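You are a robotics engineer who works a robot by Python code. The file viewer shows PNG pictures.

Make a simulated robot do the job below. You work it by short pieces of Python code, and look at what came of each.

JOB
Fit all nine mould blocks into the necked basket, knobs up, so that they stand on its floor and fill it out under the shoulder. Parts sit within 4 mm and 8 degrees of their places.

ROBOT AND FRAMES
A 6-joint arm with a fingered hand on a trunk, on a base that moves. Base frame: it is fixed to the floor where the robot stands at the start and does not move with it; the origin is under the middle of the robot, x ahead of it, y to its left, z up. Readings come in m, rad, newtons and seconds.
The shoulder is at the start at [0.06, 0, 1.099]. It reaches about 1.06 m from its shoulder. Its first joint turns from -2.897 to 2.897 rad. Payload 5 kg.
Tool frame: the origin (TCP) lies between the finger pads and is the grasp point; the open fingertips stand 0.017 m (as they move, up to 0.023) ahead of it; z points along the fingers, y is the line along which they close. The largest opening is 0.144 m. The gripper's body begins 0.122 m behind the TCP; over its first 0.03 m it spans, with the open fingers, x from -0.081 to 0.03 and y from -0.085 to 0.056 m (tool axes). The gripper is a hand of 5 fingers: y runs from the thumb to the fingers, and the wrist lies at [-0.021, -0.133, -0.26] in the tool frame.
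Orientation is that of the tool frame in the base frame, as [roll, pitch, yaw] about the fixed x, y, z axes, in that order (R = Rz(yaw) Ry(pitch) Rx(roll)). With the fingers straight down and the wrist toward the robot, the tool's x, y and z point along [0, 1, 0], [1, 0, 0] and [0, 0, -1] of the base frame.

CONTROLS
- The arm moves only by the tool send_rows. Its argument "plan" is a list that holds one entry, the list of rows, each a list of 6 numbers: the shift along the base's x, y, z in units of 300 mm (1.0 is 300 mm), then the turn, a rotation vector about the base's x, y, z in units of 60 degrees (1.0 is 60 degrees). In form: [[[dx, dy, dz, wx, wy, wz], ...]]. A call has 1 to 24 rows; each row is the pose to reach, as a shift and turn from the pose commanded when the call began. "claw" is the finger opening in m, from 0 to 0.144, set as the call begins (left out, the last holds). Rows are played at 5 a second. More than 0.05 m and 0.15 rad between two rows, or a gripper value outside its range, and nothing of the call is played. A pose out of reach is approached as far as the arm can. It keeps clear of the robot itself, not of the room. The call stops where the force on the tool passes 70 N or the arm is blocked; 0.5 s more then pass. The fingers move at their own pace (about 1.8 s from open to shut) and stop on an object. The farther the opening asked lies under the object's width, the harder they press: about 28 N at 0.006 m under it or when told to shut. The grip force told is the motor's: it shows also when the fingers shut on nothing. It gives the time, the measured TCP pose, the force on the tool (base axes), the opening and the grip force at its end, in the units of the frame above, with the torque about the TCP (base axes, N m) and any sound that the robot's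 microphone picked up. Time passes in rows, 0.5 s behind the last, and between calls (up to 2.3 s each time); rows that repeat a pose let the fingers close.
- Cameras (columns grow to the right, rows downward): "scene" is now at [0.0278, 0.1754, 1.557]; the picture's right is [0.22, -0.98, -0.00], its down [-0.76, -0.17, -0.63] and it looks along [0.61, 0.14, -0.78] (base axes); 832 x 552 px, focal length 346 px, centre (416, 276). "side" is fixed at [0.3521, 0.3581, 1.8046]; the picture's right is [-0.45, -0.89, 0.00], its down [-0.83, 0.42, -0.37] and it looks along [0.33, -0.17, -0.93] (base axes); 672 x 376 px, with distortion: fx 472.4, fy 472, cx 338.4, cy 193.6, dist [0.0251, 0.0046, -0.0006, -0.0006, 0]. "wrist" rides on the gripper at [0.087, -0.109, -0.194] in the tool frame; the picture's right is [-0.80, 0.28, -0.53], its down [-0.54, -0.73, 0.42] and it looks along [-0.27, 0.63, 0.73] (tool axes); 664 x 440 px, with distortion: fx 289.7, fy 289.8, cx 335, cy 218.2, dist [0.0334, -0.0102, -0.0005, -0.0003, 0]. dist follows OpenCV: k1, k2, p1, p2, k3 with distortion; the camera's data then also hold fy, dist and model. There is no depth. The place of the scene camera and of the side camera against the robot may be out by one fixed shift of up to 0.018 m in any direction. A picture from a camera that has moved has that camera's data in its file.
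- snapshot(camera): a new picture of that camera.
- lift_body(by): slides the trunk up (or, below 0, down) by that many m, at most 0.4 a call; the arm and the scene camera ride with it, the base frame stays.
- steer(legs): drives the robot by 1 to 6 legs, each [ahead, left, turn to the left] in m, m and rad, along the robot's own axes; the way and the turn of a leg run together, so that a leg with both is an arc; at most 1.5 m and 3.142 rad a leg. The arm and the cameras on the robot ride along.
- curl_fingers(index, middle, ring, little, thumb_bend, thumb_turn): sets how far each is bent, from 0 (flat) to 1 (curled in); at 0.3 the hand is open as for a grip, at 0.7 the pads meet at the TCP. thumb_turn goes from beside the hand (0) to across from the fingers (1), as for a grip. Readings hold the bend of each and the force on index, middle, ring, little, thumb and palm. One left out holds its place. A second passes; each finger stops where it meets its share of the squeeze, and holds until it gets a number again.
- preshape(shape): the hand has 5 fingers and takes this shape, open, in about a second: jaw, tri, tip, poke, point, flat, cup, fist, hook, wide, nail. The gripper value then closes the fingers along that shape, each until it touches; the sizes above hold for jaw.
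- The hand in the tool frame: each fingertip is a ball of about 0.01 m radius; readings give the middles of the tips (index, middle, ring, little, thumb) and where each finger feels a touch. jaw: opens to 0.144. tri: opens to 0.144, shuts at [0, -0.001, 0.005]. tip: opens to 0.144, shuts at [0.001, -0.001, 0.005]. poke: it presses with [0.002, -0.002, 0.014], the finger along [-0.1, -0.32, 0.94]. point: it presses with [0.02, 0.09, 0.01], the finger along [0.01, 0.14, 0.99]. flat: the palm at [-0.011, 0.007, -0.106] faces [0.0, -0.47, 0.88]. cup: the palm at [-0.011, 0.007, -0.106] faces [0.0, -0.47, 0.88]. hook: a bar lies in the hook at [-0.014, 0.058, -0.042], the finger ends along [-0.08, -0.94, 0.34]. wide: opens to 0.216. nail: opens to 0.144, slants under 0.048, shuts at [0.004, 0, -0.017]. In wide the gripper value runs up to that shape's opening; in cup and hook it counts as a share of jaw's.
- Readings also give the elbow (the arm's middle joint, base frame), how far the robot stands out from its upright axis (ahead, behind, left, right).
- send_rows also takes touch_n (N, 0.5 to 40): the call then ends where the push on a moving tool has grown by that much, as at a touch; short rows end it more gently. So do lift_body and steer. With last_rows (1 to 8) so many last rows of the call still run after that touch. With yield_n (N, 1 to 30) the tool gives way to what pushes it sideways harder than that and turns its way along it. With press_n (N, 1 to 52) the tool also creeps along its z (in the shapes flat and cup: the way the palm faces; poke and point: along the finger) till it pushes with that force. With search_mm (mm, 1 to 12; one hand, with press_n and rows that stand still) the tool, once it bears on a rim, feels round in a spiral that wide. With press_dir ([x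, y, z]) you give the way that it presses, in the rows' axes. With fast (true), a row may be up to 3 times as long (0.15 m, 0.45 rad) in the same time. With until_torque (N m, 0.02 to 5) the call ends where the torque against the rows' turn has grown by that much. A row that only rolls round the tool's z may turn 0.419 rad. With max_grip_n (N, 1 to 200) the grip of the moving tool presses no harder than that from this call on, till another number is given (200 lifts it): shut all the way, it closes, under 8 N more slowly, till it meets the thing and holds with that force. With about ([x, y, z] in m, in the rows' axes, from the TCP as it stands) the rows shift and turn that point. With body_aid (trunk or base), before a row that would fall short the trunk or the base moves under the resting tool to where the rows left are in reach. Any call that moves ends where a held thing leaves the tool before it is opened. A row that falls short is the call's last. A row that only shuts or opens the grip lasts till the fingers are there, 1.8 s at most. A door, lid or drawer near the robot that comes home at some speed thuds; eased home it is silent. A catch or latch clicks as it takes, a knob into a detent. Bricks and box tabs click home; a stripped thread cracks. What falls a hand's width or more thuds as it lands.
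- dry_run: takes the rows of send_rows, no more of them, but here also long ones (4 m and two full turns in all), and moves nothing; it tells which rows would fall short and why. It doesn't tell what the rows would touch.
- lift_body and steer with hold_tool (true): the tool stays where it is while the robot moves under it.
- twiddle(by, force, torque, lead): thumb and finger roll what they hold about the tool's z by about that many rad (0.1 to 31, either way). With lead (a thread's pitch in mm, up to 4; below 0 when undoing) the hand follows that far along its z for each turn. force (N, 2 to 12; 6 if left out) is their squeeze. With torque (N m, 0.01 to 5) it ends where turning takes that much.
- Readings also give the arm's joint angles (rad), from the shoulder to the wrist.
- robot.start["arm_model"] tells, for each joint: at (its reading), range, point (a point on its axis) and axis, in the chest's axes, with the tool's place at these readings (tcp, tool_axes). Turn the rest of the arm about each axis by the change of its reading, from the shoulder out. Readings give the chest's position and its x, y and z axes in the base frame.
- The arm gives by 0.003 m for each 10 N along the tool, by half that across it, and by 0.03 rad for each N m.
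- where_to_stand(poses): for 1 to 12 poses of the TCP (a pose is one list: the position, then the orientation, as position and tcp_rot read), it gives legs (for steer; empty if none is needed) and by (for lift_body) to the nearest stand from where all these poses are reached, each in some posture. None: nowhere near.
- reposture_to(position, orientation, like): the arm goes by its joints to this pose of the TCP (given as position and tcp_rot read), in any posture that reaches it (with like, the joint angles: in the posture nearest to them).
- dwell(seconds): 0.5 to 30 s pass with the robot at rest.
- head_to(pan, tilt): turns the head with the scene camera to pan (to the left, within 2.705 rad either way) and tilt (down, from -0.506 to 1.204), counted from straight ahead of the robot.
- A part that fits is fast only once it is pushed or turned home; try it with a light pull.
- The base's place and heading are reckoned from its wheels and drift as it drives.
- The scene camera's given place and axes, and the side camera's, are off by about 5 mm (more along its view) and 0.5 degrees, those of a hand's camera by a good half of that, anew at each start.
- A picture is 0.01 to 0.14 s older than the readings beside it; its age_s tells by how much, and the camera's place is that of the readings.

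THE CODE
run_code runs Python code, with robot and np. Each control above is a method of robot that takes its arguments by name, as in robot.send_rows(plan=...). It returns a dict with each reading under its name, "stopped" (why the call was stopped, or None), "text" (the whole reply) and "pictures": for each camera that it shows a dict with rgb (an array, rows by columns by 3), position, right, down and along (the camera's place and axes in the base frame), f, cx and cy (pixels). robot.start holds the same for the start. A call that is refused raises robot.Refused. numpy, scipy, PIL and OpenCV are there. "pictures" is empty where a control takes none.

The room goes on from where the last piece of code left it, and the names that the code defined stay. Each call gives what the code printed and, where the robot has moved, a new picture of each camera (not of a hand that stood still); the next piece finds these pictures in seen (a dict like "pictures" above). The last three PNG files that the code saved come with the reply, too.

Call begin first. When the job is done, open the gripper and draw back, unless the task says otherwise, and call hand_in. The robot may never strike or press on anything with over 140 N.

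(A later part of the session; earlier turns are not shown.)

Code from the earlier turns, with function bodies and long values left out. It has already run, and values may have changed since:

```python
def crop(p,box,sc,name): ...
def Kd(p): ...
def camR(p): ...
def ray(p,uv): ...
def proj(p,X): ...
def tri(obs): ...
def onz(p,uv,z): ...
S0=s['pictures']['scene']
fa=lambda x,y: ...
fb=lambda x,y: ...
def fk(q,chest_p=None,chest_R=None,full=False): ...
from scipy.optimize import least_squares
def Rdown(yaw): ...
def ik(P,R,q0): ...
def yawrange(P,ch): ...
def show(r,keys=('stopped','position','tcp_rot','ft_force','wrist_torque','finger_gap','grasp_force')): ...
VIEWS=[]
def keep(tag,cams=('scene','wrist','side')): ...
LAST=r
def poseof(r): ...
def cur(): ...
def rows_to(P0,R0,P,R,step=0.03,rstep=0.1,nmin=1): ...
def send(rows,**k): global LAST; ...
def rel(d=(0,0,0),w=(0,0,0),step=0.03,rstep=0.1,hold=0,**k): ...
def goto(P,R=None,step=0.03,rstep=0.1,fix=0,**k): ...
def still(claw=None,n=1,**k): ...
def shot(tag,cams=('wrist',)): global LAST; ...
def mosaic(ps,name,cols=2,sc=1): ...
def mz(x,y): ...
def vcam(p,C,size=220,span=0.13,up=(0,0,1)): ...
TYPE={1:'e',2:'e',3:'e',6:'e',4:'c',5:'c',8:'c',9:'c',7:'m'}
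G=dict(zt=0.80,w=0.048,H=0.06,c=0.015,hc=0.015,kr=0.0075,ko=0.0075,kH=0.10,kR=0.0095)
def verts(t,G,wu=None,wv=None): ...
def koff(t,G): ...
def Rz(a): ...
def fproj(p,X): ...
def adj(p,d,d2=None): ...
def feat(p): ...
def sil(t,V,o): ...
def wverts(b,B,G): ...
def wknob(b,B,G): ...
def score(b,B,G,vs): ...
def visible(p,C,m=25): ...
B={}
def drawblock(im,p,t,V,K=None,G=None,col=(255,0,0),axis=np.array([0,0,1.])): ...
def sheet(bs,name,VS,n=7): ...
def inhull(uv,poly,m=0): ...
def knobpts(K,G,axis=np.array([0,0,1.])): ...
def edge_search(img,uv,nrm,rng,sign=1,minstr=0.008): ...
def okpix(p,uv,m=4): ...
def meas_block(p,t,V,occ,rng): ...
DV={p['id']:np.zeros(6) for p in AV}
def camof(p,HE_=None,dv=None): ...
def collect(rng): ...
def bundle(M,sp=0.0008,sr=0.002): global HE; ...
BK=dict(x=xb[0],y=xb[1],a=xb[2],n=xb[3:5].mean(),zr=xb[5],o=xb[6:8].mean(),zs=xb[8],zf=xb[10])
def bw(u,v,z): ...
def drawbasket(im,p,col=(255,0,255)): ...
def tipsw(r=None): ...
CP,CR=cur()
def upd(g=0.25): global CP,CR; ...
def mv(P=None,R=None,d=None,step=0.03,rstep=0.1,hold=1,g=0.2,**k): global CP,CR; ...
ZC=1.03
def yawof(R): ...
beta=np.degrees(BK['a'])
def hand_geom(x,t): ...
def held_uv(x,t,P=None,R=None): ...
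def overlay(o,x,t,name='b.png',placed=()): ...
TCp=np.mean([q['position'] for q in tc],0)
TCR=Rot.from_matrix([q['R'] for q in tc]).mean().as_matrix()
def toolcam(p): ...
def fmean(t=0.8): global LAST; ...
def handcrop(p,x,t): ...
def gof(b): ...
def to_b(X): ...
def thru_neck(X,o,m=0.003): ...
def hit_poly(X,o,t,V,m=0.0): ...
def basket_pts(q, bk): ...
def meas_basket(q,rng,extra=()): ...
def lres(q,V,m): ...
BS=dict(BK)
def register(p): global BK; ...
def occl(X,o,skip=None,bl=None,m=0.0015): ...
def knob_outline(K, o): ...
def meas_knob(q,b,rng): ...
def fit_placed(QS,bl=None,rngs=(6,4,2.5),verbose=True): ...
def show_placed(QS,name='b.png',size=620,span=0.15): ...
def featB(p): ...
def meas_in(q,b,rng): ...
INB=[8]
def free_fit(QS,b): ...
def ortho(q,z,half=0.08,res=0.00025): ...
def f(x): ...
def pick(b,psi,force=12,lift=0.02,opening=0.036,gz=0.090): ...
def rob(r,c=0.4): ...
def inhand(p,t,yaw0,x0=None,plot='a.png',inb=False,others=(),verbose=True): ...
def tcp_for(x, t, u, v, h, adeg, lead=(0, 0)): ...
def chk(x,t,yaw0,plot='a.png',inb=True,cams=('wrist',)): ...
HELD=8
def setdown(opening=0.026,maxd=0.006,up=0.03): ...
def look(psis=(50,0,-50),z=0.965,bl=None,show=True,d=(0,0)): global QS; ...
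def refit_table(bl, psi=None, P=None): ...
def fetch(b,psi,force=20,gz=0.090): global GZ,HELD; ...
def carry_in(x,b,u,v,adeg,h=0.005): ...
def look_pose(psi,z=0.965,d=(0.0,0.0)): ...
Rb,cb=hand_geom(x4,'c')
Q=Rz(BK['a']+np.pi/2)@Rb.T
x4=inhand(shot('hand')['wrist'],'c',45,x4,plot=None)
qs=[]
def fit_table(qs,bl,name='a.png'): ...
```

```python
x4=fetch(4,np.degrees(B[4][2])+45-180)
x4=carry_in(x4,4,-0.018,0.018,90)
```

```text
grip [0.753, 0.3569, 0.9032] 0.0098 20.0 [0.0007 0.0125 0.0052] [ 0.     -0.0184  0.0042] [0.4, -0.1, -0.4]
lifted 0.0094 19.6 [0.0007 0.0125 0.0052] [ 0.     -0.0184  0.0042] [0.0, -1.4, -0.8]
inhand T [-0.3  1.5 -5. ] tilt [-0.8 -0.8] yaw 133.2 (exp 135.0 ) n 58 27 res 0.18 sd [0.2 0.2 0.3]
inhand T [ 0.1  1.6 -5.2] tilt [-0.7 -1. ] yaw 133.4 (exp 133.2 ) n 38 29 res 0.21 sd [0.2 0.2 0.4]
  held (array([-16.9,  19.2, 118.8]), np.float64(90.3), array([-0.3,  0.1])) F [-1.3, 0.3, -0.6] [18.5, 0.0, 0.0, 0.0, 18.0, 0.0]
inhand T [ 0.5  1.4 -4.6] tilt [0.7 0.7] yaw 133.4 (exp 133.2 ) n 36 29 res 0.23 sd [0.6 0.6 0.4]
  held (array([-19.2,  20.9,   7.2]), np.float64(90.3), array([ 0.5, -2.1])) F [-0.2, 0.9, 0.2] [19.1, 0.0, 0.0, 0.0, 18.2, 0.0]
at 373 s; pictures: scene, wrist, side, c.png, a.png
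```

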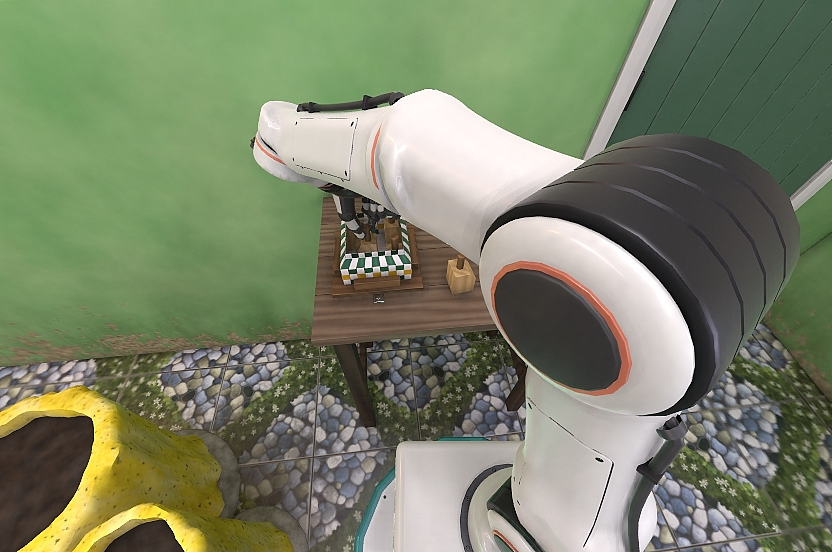

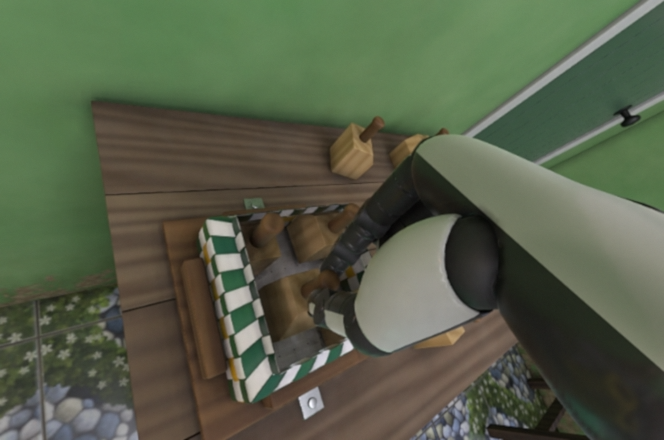

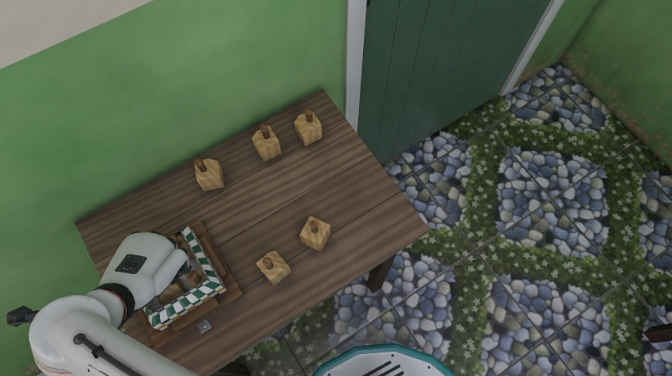

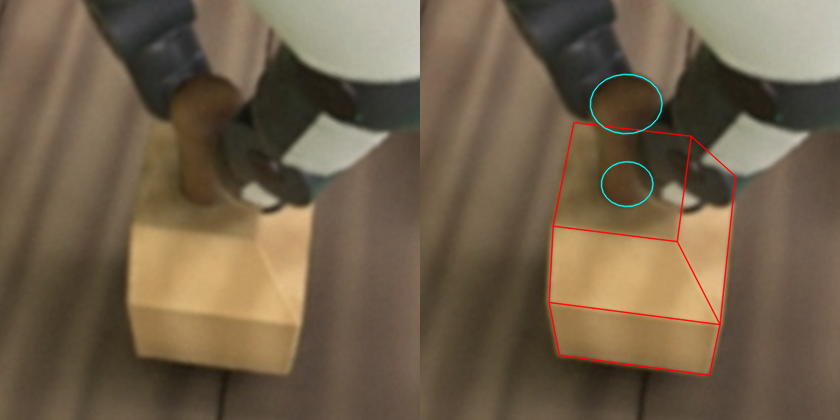

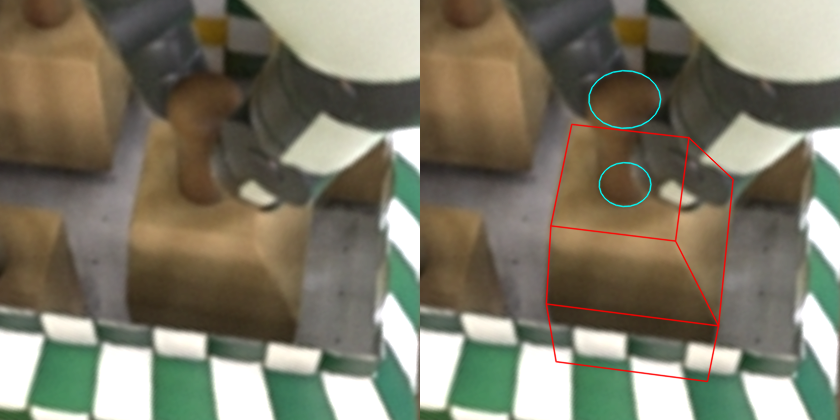

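```python
x4=np.r_[0.0002,0.0015,-0.0048,np.radians([-0.3,-0.3,133.4])]
for uv,h,st in((0.044,0.0035,0.003),(0.0515,0.003,0.001)):
    P,R=tcp_for(x4,'c',-uv,uv,h,90,(-1,1));r=mv(P,R,step=st,rstep=0.02,touch_n=3);print(held_uv(x4,'c'),r['ft_force'],r['finger forces'])
    if r['stopped']:break
p=shot('hand')['wrist'];mosaic([handcrop(p,x4,'c')],'a.png',1)
if not r['stopped']:
    setdown(maxd=0.005)
    INB.append(4);B[4]=np.r_[bw(-0.0495,0.0495,0)[:2],BK['a']+np.radians(90)]
    def look_pose(psi,z=0.965,d=(0.0,0.0)):
        return bw(0,0,z)+Rz(np.radians(psi))@[0.045+d[0],-0.075+d[1],0],psi
    look((-70,5,70),z=0.985)
```

```text
(array([-43.8,  42.3,   3.1]), np.float64(90.3), array([ 0.9, -0.7])) [0.3, -0.2, -0.9] [19.1, 0.1, 0.0, 0.0, 18.1, 0.0]
(array([-52.3,  51.9,   3.8]), np.float64(89.8), array([ 0.9, -1. ])) [1.2, -0.2, -1.4] [19.6, 0.0, 0.1, 0.0, 17.8, 0.0]
STOP stopped in row 6: the force on the tool changed by as much as was asked; the commanded pose now lies on the row's line, as far along as the tool got
down 0.0014 [0.6476, 0.6097, 0.916] [0.5, -1.5, 0.6]
open 0.0277 [-0.3, 0.3, -0.1] [0.0, 0.0, 0.0, 0.1, 0.0, 0.0]
8 c uv [49.5 49.3] yaw -0.7 n 63 56 res 0.44
9 c uv [ 49.7 -48.8] yaw 268.6 n 73 72 res 0.59
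5 c uv [-48.8 -50. ] yaw 180.0 n 79 62 res 0.45
4 c uv [-49.   50.2] yaw 89.7 n 76 48 res 0.37
at 396 s; pictures: scene, wrist, side, a.png, b.png
```

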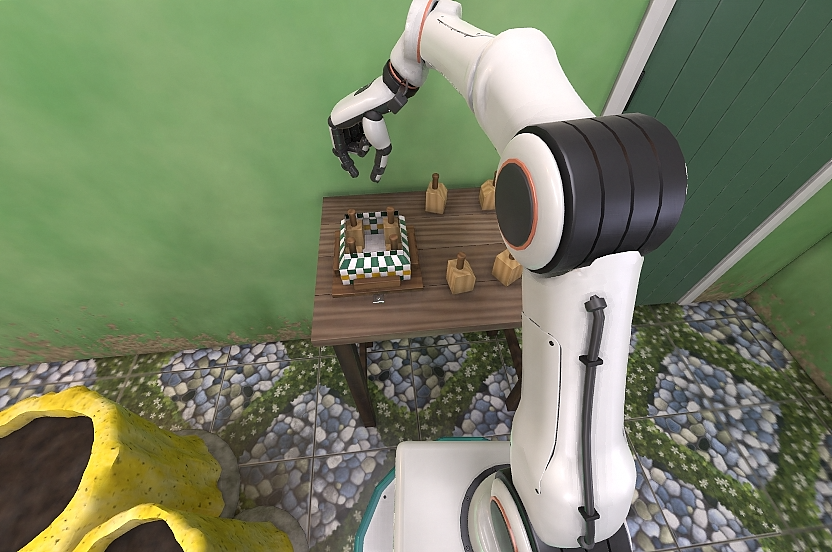

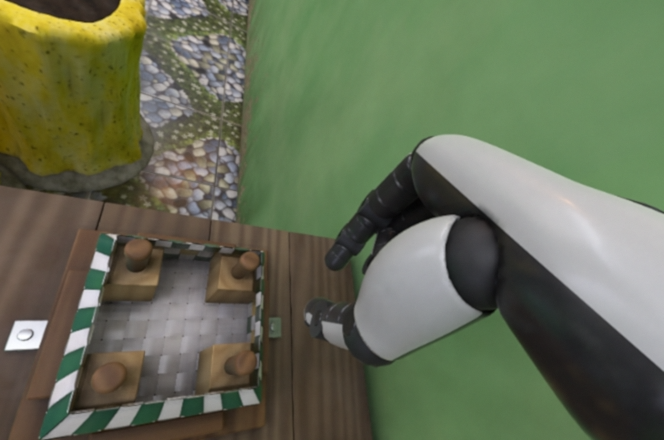

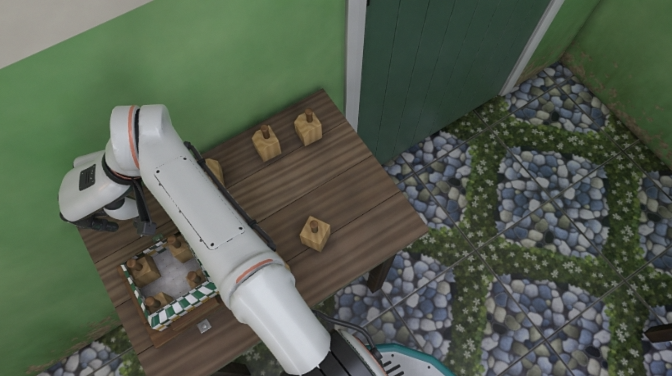

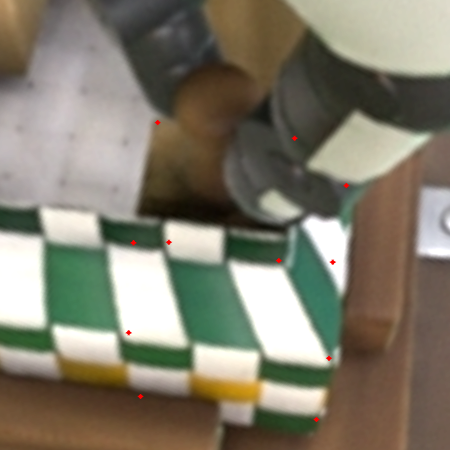

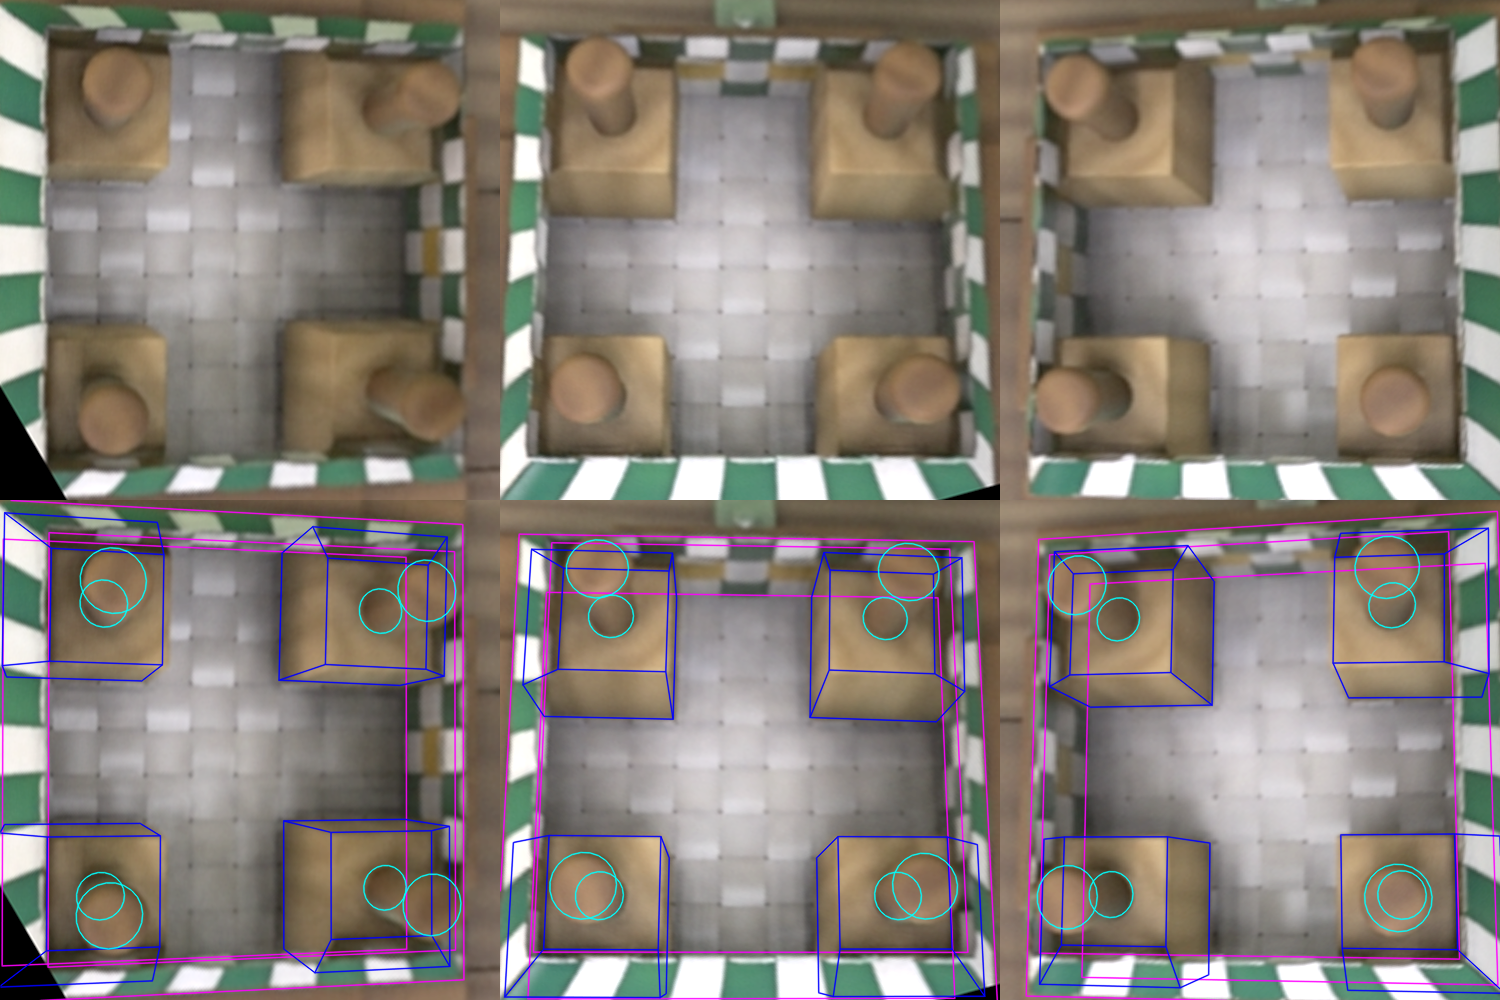

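```python
def cw(v): return camof(VIEWS[v])
for v,pts in {23:[(1232,905),(1260,830),(1300,710)],22:[(262,850),(235,770),(200,640)],24:[(270,305),(215,200),(150,60)],20:[(180,325),(100,290),(10,255)]}.items():
    print(v,[onz(cw(v),mz(*a),0)[:2].round(3) for a in pts])
q=cw(3);print('scene',[onz(q,a,0)[:2].round(3) for a in((100,357),(200,349),(300,340),(640,305))])
print('table far corners',onz(cw(19),mz(1078,669),G['zt']),onz(cw(15),mz(1275,885),G['zt']),onz(cw(16),mz(417,260),G['zt']))
# paint line on the wall from two scene pictures
qa=cw(0);qs0=camof(S0|{'cam':'scene','id':-1},None,DV[0])
def plane(q,a,b):
    o,v1=ray(q,a);_,v2=ray(q,b);n=np.cross(v1,v2);return n/np.linalg.norm(n),o
n1,o1=plane(qa,(0,88),(618,65));n2,o2=plane(cw(2),(0,68),(150,2))
for y in(0.1,0.27,0.42,0.6): print(y,np.linalg.solve(np.array([n1,n2,[0,1,0]]),[n1@o1,n2@o2,y]))
```

```text
23 [array([0.921, 1.162]), array([0.888, 1.527]), array([0.784, 2.412])]
22 [array([0.91 , 1.098]), array([0.87 , 1.402]), array([0.827, 1.983])]
24 [array([0.919, 0.99 ]), array([0.879, 1.394]), array([0.848, 1.986])]
20 [array([0.933, 0.854]), array([0.921, 1.05 ]), array([0.899, 1.235])]
scene [array([0.825, 1.859]), array([0.863, 1.435]), array([0.907, 0.998]), array([ 1.096, -0.646])]
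table far corners [0.9251 0.73   0.8078] [0.9959 0.0827 0.8078] [0.9952 0.0833 0.8078]
0.1 [1.0014 0.1    1.2514]
0.27 [0.9869 0.27   1.2502]
0.42 [0.9741 0.42   1.2492]
0.6 [0.9588 0.6    1.2481]
at 396 s; pictures: none, as the robot has not moved
```

```python
def register(p,extra=()):
    global BK
    keepBK=BK;BK=BS;d=np.zeros(6);m=[]
    try:
        for rng in(4,2.5):
            m=meas_basket(camof(p,None,d),rng,extra);V=basket_pts(None,BS)
            if len(m)<10: break
            d=least_squares(lambda d:np.r_[rob(lres(camof(p,None,d),V,m)),d/np.r_[[.001]*3,[.002]*3]*1.0],d,x_scale=1e-3).x
    finally: BK=keepBK
    q=camof(p,None,d);q['d']=d;q['nm']=len(m);return q
def seen_pose(p,x,t):
    # TCP pose implied by the wrist picture's registration on the basket
    Rb,cb=hand_geom(x,t);P,R=p['tcp'];Q=R@Rdown(0).T;q0=camof(p,None,np.zeros(6))
    q=register(p,[fproj(q0,verts(t,G)@(Q@Rb).T+P+Q@cb)])
    Rt=q['R']@TCR.T;return q['position']-Rt@TCp,Rt,q
def chk(x,t,yaw0,plot='a.png',inb=True,fit=True):
    global SEEN
    p=shot('hand')['wrist'];xx=inhand(p,t,yaw0,x,plot=None,inb=inb,others=[c for c in INB if c!=HELD]) if fit else x
    P,R,q=seen_pose(p,xx,t);SEEN=(P,R)
    print('  read',held_uv(xx,t),'cmd',held_uv(xx,t,CP,CR)[0],'seen',held_uv(xx,t,P,R),q['nm'],'F',LAST['ft_force'])
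    if plot:
        Rb,cb=hand_geom(xx,t);Q=R@Rdown(0).T;V=verts(t,G)@(Q@Rb).T+P+Q@cb
        v=vcam(q,(V.mean(0)+bw(0,0,0.88))/2,640,0.2);im=np.clip(255*(v['rgb']/255.)**0.8*1.25,0,255).astype(np.uint8);im0=im.copy();drawbasket(im,v)
        for b in INB:
            if b!=HELD: g=gof(b);drawblock(im,v,TYPE[b],wverts(b,B,g),wknob(b,B,g),G,col=(0,0,255))
        drawblock(im,v,t,V);mosaic([im0,im],plot)
    return xx
def slot(k,along,lat=0.0):
    c,s_=np.round([np.cos(np.radians(k)),np.sin(np.radians(k))]);return c*along-s_*lat,s_*along+c*lat
def over_gap(x,b,k,lat,along=0.024):
    t=TYPE[b];y0=np.degrees(x[5]);u,v=slot(k,along,lat)
    mv((CP[0],CP[1],ZC+0.01),step=0.015)
    P,R=tcp_for(x,t,u,v,0.12,k);mv(P,R,step=0.025,rstep=0.08)
    x=chk(x,t,y0,None)
    P,R=tcp_for(x,t,u,v,0.11,k);mv(P,R,step=0.01,rstep=0.04)
    P,R=tcp_for(x,t,u,v,0.067,k);r=mv(P,R,step=0.006,touch_n=3)
    return chk(x,t,y0,'a.png')
x6=fetch(6,np.degrees(B[6][2])-360)
x6=over_gap(x6,6,270,0.0003)
```

```text
grip [0.6209, 0.3849, 0.9029] 0.011 19.9 [0.0019 0.0122 0.0058] [ 0.0009 -0.0194  0.0038] [-0.1, 0.0, 0.3]
lifted 0.0109 20.1 [0.0019 0.0122 0.0058] [ 0.0009 -0.0194  0.0038] [0.1, 0.1, -1.0]
inhand T [-0.5  1.4 -4.9] tilt [0.4 0. ] yaw 361.5 (exp 360.0 ) n 62 29 res 0.26 sd [0.1 0.2 0.3]
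inhand T [ 0.2  1.9 -5.2] tilt [ 0.6 -0.5] yaw 360.6 (exp 361.5 ) n 43 25 res 0.33 sd [0.2 0.2 0.4]
  read (array([  2.1, -25. , 119.5]), np.float64(-90.9), array([-0.4,  0.5])) cmd [  1.2 -25.4 119.8] seen (array([  2.1, -27.1, 120.6]), np.float64(-90.8), array([-0.1,  0.5])) 26 F [0.1, -0.2, -0.9]
inhand T [ 0.3  1.9 -5. ] tilt [0.  0.4] yaw 360.5 (exp 361.5 ) n 50 24 res 0.35 sd [0.2 0.2 0.3]
  read (array([  0.4, -24.8,  68.1]), np.float64(-89.8), array([ 0.7, -1. ])) cmd [ -0.4 -23.   67.3] seen (array([  0.6, -24.1,  68.7]), np.float64(-89.9), array([ 0.7, -1. ])) 8 F [-0.2, 0.4, -1.3]
at 419 s; pictures: scene, wrist, side, c.png, a.png
```

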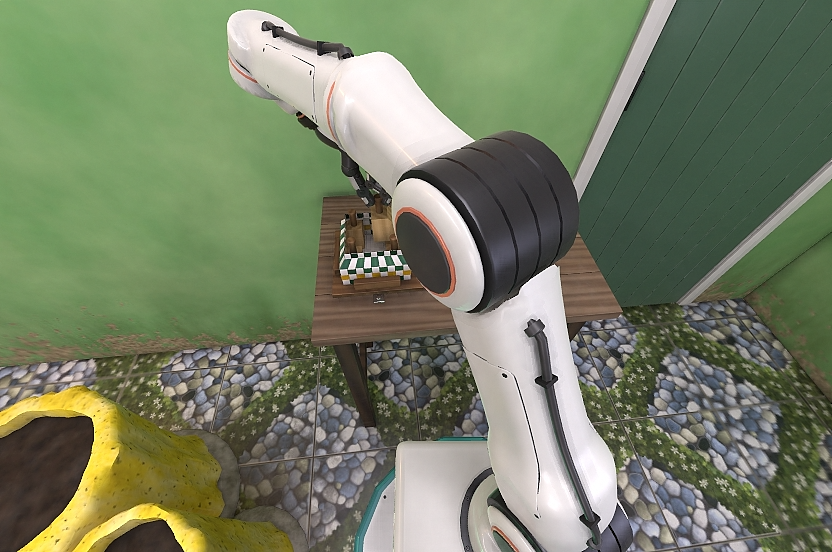

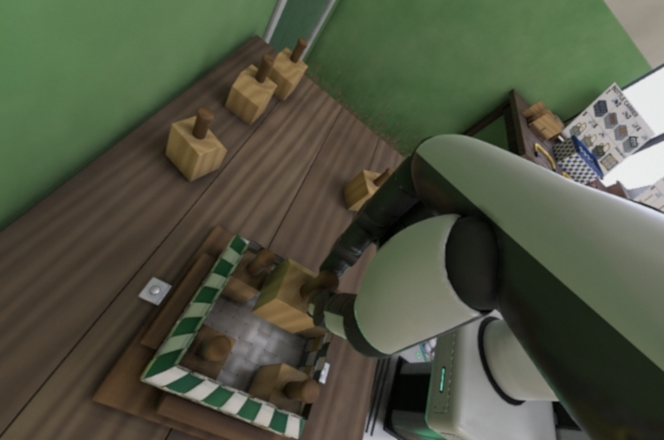

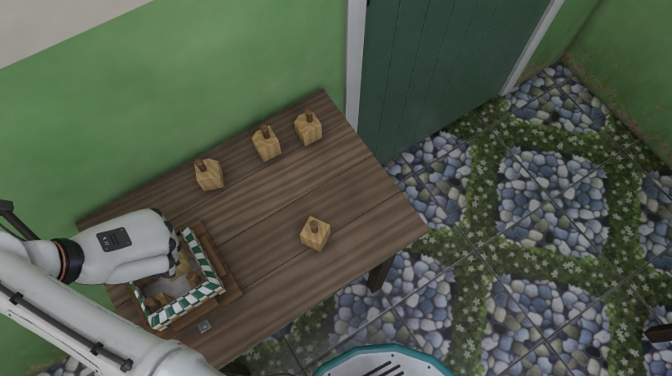

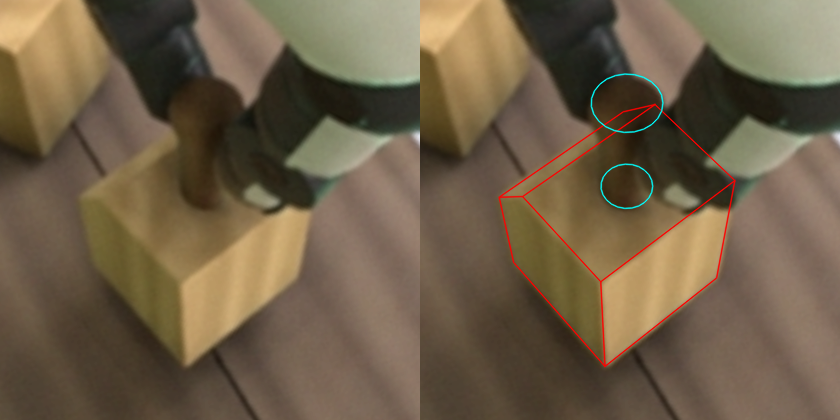

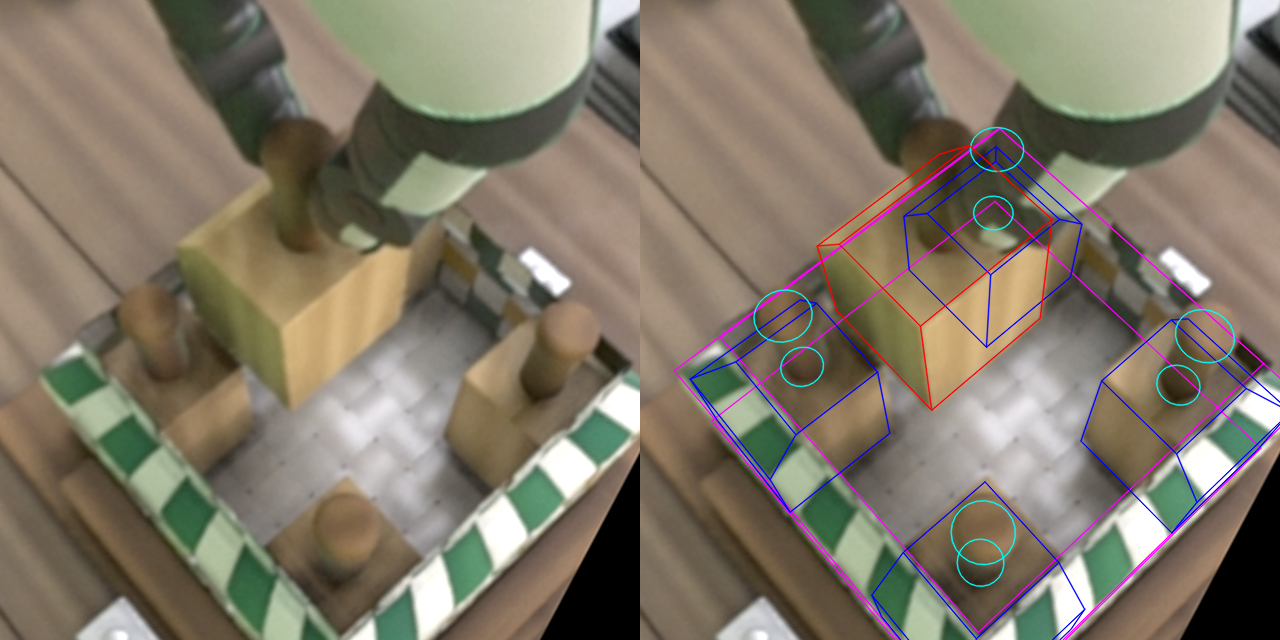

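```python
def go_slot(x,b,k,along,lat,h,step,lead=0.0,touch=2.5):
    u,v=slot(k,along,lat);P,R=tcp_for(x,TYPE[b],u,v,h,k,slot(k,lead));r=mv(P,R,step=step,rstep=0.02,touch_n=touch)
    print('  at',held_uv(x,TYPE[b]),r['ft_force']);return not r['stopped']
ok=go_slot(x6,6,270,0.024,0.0003,0.052,0.0015) and go_slot(x6,6,270,0.024,0.0003,0.004,0.003)
xb_=chk(x6,'e',360)
```

```text
at (array([ -0.3, -23.4,  53.8]), np.float64(-90.0), array([ 0. , -0.3])) [-0.1, 0.7, -0.6]
  at (array([ -1.1, -21.4,   3.8]), np.float64(-90.0), array([ 0. , -0.2])) [-0.4, 0.1, -0.4]
inhand T [ 0.4  1.3 -4.7] tilt [-0.9  5.4] yaw 359.1 (exp 360 ) n 48 20 res 0.31 sd [0.2 0.2 0.4]
  read (array([ -3.7, -14.6,   3.9]), np.float64(-91.3), array([ 1. , -4.8])) cmd [ -2.  -15.8   4.1] seen (array([ -2.6, -17.2,   4.1]), np.float64(-91.3), array([ 1.1, -4.7])) 14 F [-0.5, 0.0, -0.8]
at 426 s; pictures: scene, wrist, side, a.png
```

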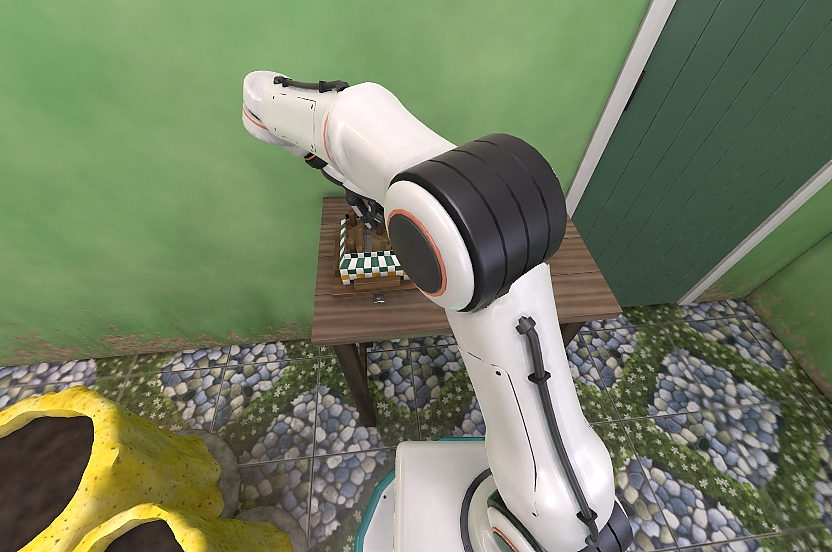

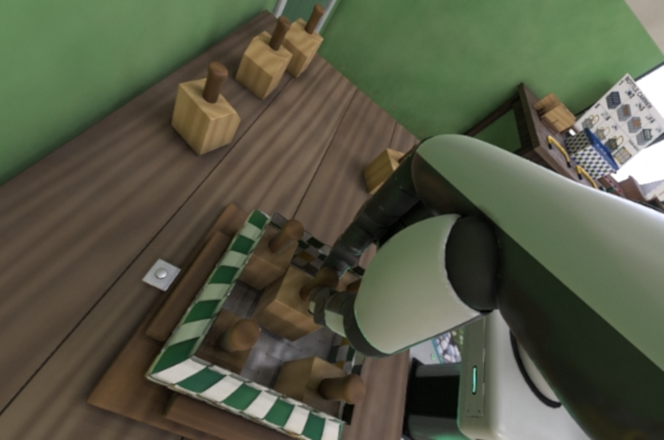

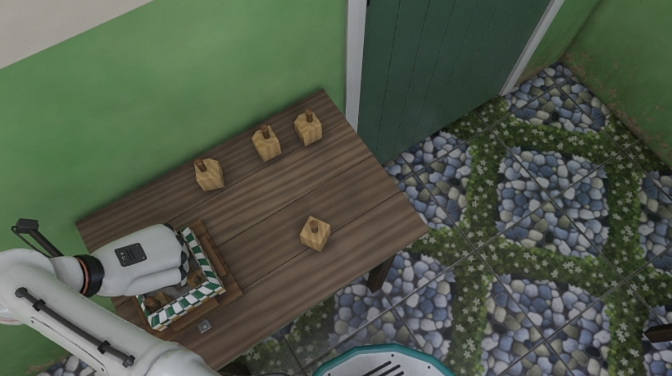

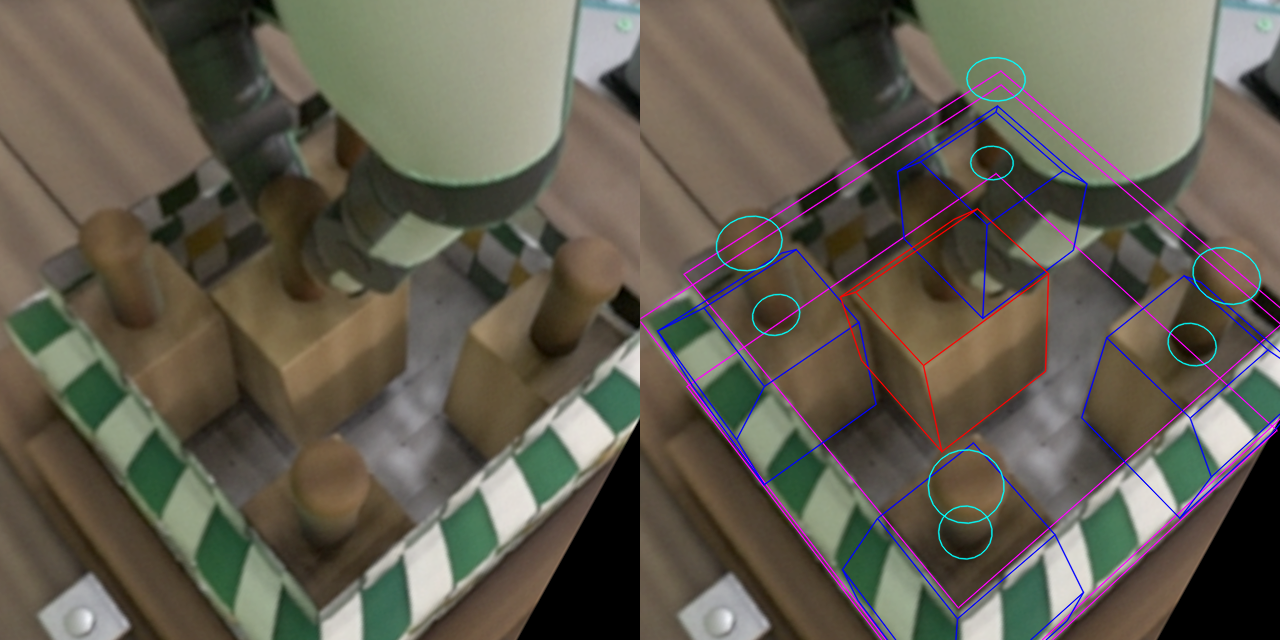

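```python
x6=xb_.copy();x6[3]=np.radians(-0.4)
ok=go_slot(x6,6,270,0.024,0.0003,0.004,0.002,1.5)
x6b=chk(x6,'e',360,None)
ok=ok and go_slot(x6,6,270,0.044,0.0003,0.0035,0.002,1.5)
x6b=chk(x6,'e',360)
```

```text
STOP stopped in row 7: the force on the tool changed by as much as was asked; the commanded pose now lies on the row's line, as far along as the tool got
  at (array([  0.8, -22.1,   3.7]), np.float64(-90.0), array([0.2, 1.2])) [-0.5, -0.5, -0.3]
inhand T [ 0.8  1.8 -4.9] tilt [-1.4  6.4] yaw 357.0 (exp 360 ) n 40 26 res 0.31 sd [0.2 0.2 0.6]
  read (array([ -0.5, -20.9,   3.4]), np.float64(-92.3), array([1.2, 0.1])) cmd [ -0.5 -20.9   3.5] seen (array([ -1.9, -23.4,   4. ]), np.float64(-92.2), array([1.3, 0.3])) 16 F [-1.0, 0.2, 0.0]
inhand T [ 0.8  1.9 -4.9] tilt [-1.4  6.4] yaw 357.0 (exp 360 ) n 40 28 res 0.35 sd [0.2 0.2 0.6]
  read (array([ -0.6, -20.9,   3.2]), np.float64(-92.2), array([1.2, 0.2])) cmd [ -0.5 -20.9   3.4] seen (array([ -1.9, -23.3,   3.9]), np.float64(-92.1), array([1.4, 0.3])) 15 F [-0.7, 0.3, -1.4]
at 429 s; pictures: scene, wrist, side, a.png
```

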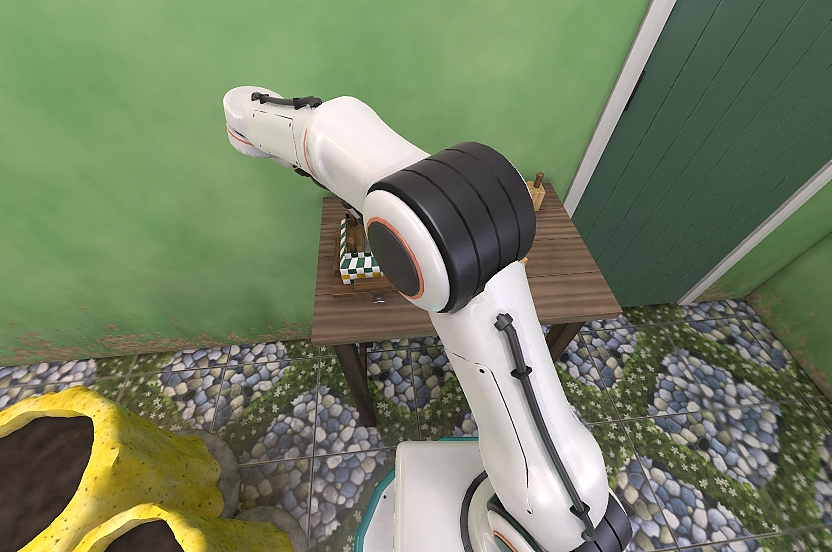

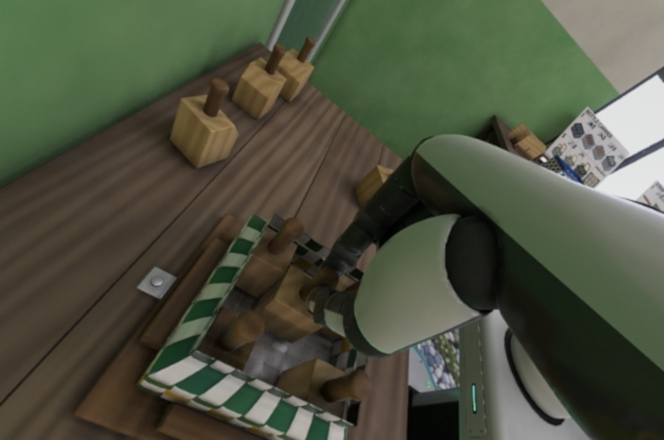

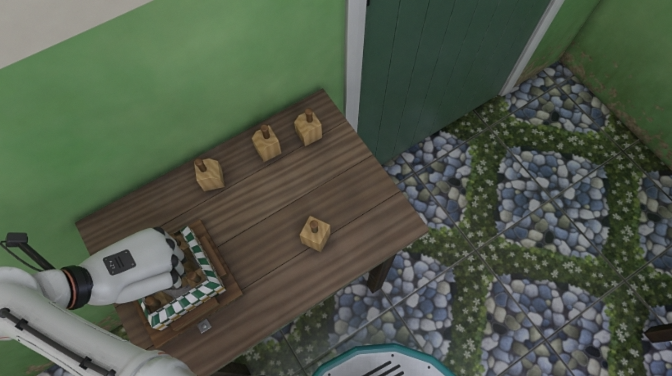

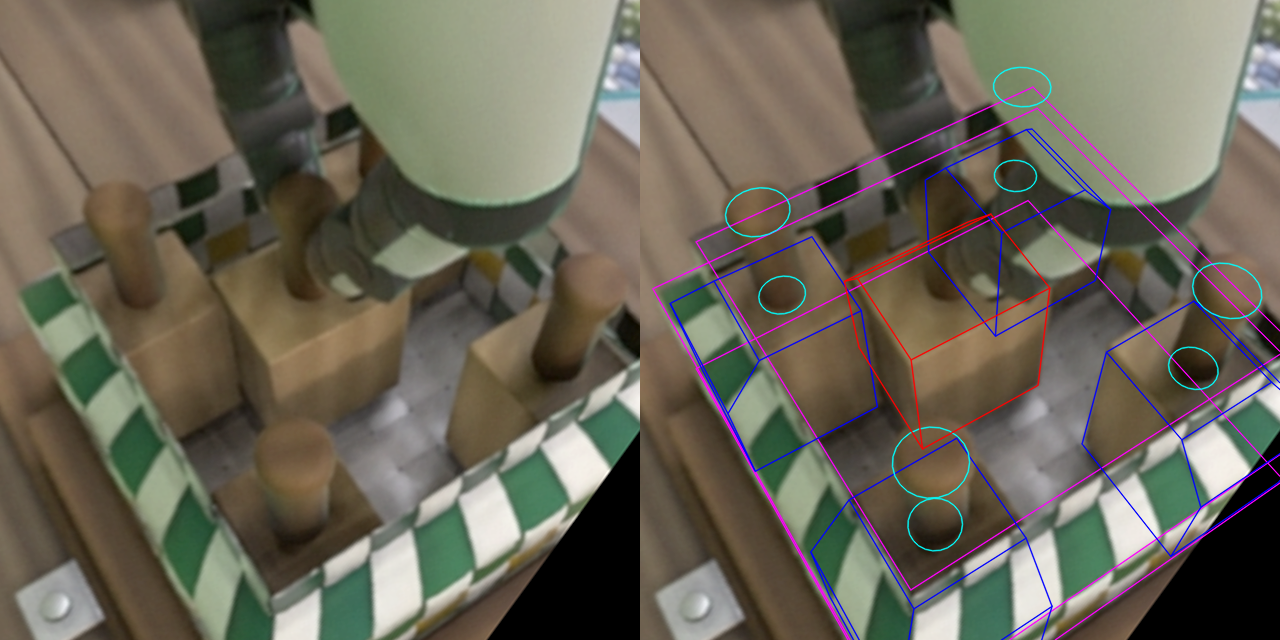

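```python
x6=x6b.copy();x6[3]=np.radians(-1.0);x6[5]=np.radians(357.8)
ok=go_slot(x6,6,270,0.026,0.0005,0.004,0.002,1.5,touch=3.5)
ok=ok and go_slot(x6,6,270,0.044,0.0005,0.0035,0.002,1.5,touch=3.5)
x6b=chk(x6,'e',360)
```

```text
at (array([  0.3, -28.4,   3.5]), np.float64(-89.8), array([-0. ,  1.5])) [-0.5, -0.3, -1.1]
  at (array([ -0.4, -44.2,   4.7]), np.float64(-89.9), array([-0. ,  1.5])) [-0.4, 0.0, -1.3]
inhand T [ 1.5  2.4 -4.9] tilt [-2.3  6.9] yaw 355.9 (exp 360 ) n 33 29 res 0.36 sd [0.3 0.2 0.4]
  read (array([ -2.2, -44. ,   5. ]), np.float64(-91.7), array([1.3, 1. ])) cmd [ -1.5 -43.9   3.9] seen (array([ -2.3, -44.8,   4.1]), np.float64(-91.8), array([1.1, 1. ])) 93 F [-0.6, 0.0, -1.3]
at 433 s; pictures: scene, wrist, side, a.png
```

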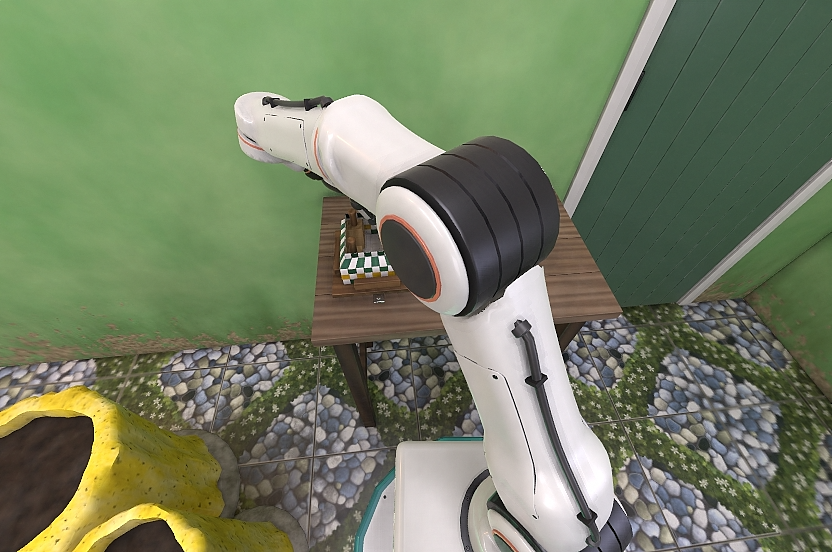

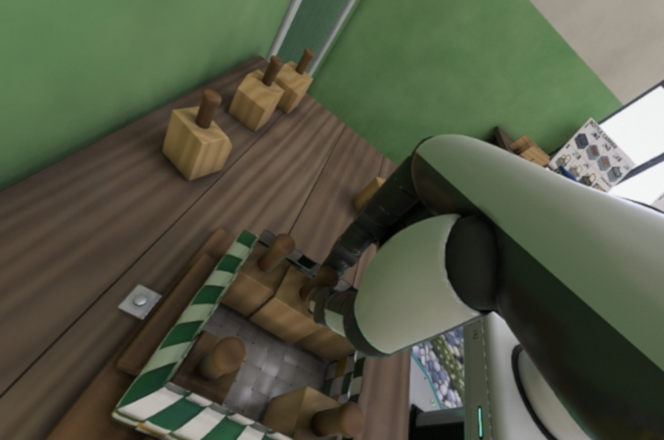

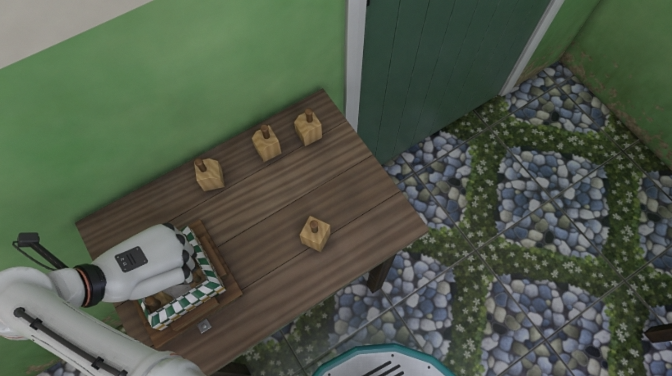

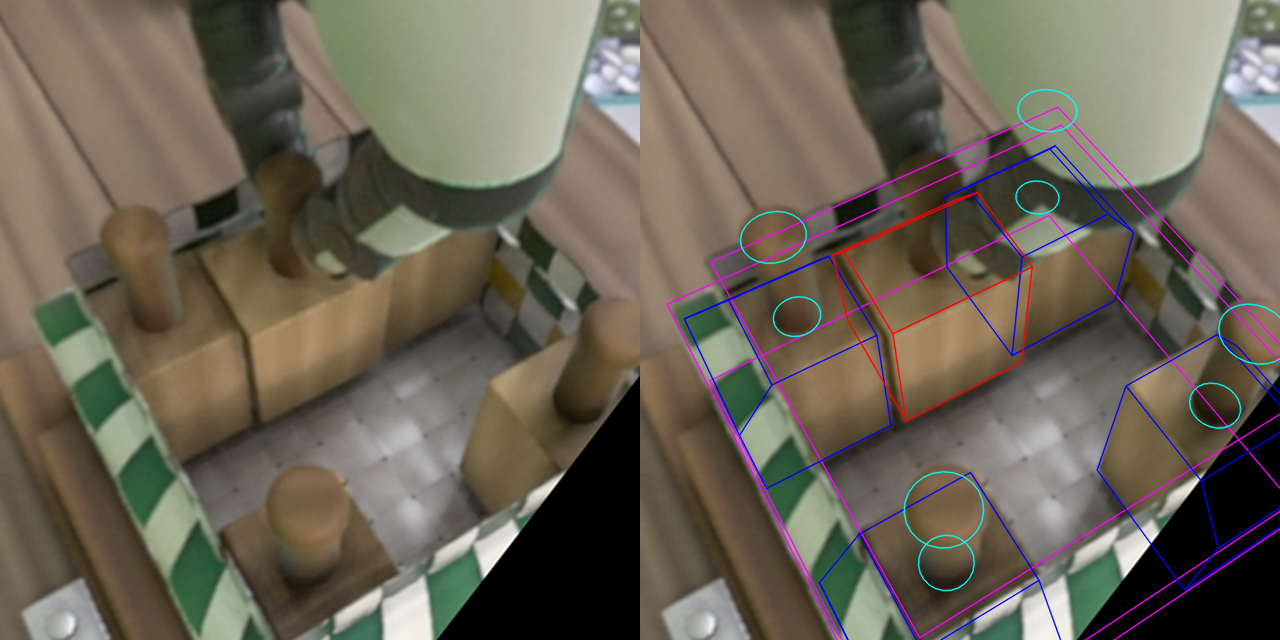

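```python
ok=go_slot(x6,6,270,0.0520,0.0005,0.003,0.001,1.5,touch=3.5)
x6b=chk(x6,'e',360)
setdown(maxd=0.005)
INB.append(6);B[6]=np.r_[bw(0,-0.0495,0)[:2],BK['a']+np.radians(270)]
look((-70,5,70),z=0.985)
```

```text
at (array([  0.1, -51.9,   2.6]), np.float64(-89.8), array([-0. ,  1.2])) [-1.9, 1.3, -2.1]
inhand T [ 1.6  2.1 -4.9] tilt [-3.4  9.9] yaw 356.3 (exp 360 ) n 28 28 res 0.33 sd [0.3 0.2 0.5]
  read (array([ -3.9, -47.5,   2.5]), np.float64(-91.5), array([ 2.5, -2.2])) cmd [ -3.6 -47.4   2.8] seen (array([ -3.5, -47.4,   2.5]), np.float64(-91.6), array([ 2.5, -2. ])) 75 F [-2.4, 2.2, -2.0]
STOP stopped in row 7: the force on the tool changed by as much as was asked; the commanded pose now lies on the row's line, as far along as the tool got
down 0.0028 [0.6988, 0.5286, 0.9144] [-1.4, 0.4, -1.9]
open 0.0259 [0.6, -0.4, 0.1] [0.1, 0.0, 0.0, 0.1, 0.0, 0.1]
8 c uv [49.4 49.4] yaw -0.7 n 61 62 res 0.45
9 c uv [ 50.9 -49.9] yaw 267.2 n 28 73 res 0.62
5 c uv [-49.2 -49.4] yaw 180.6 n 42 62 res 0.71
4 c uv [-49.1  49.8] yaw 90.3 n 78 41 res 0.3
6 e uv [  1.6 -48.5] yaw 270.8 n 55 72 res 0.87
at 452 s; pictures: scene, wrist, side, a.png, b.png
```

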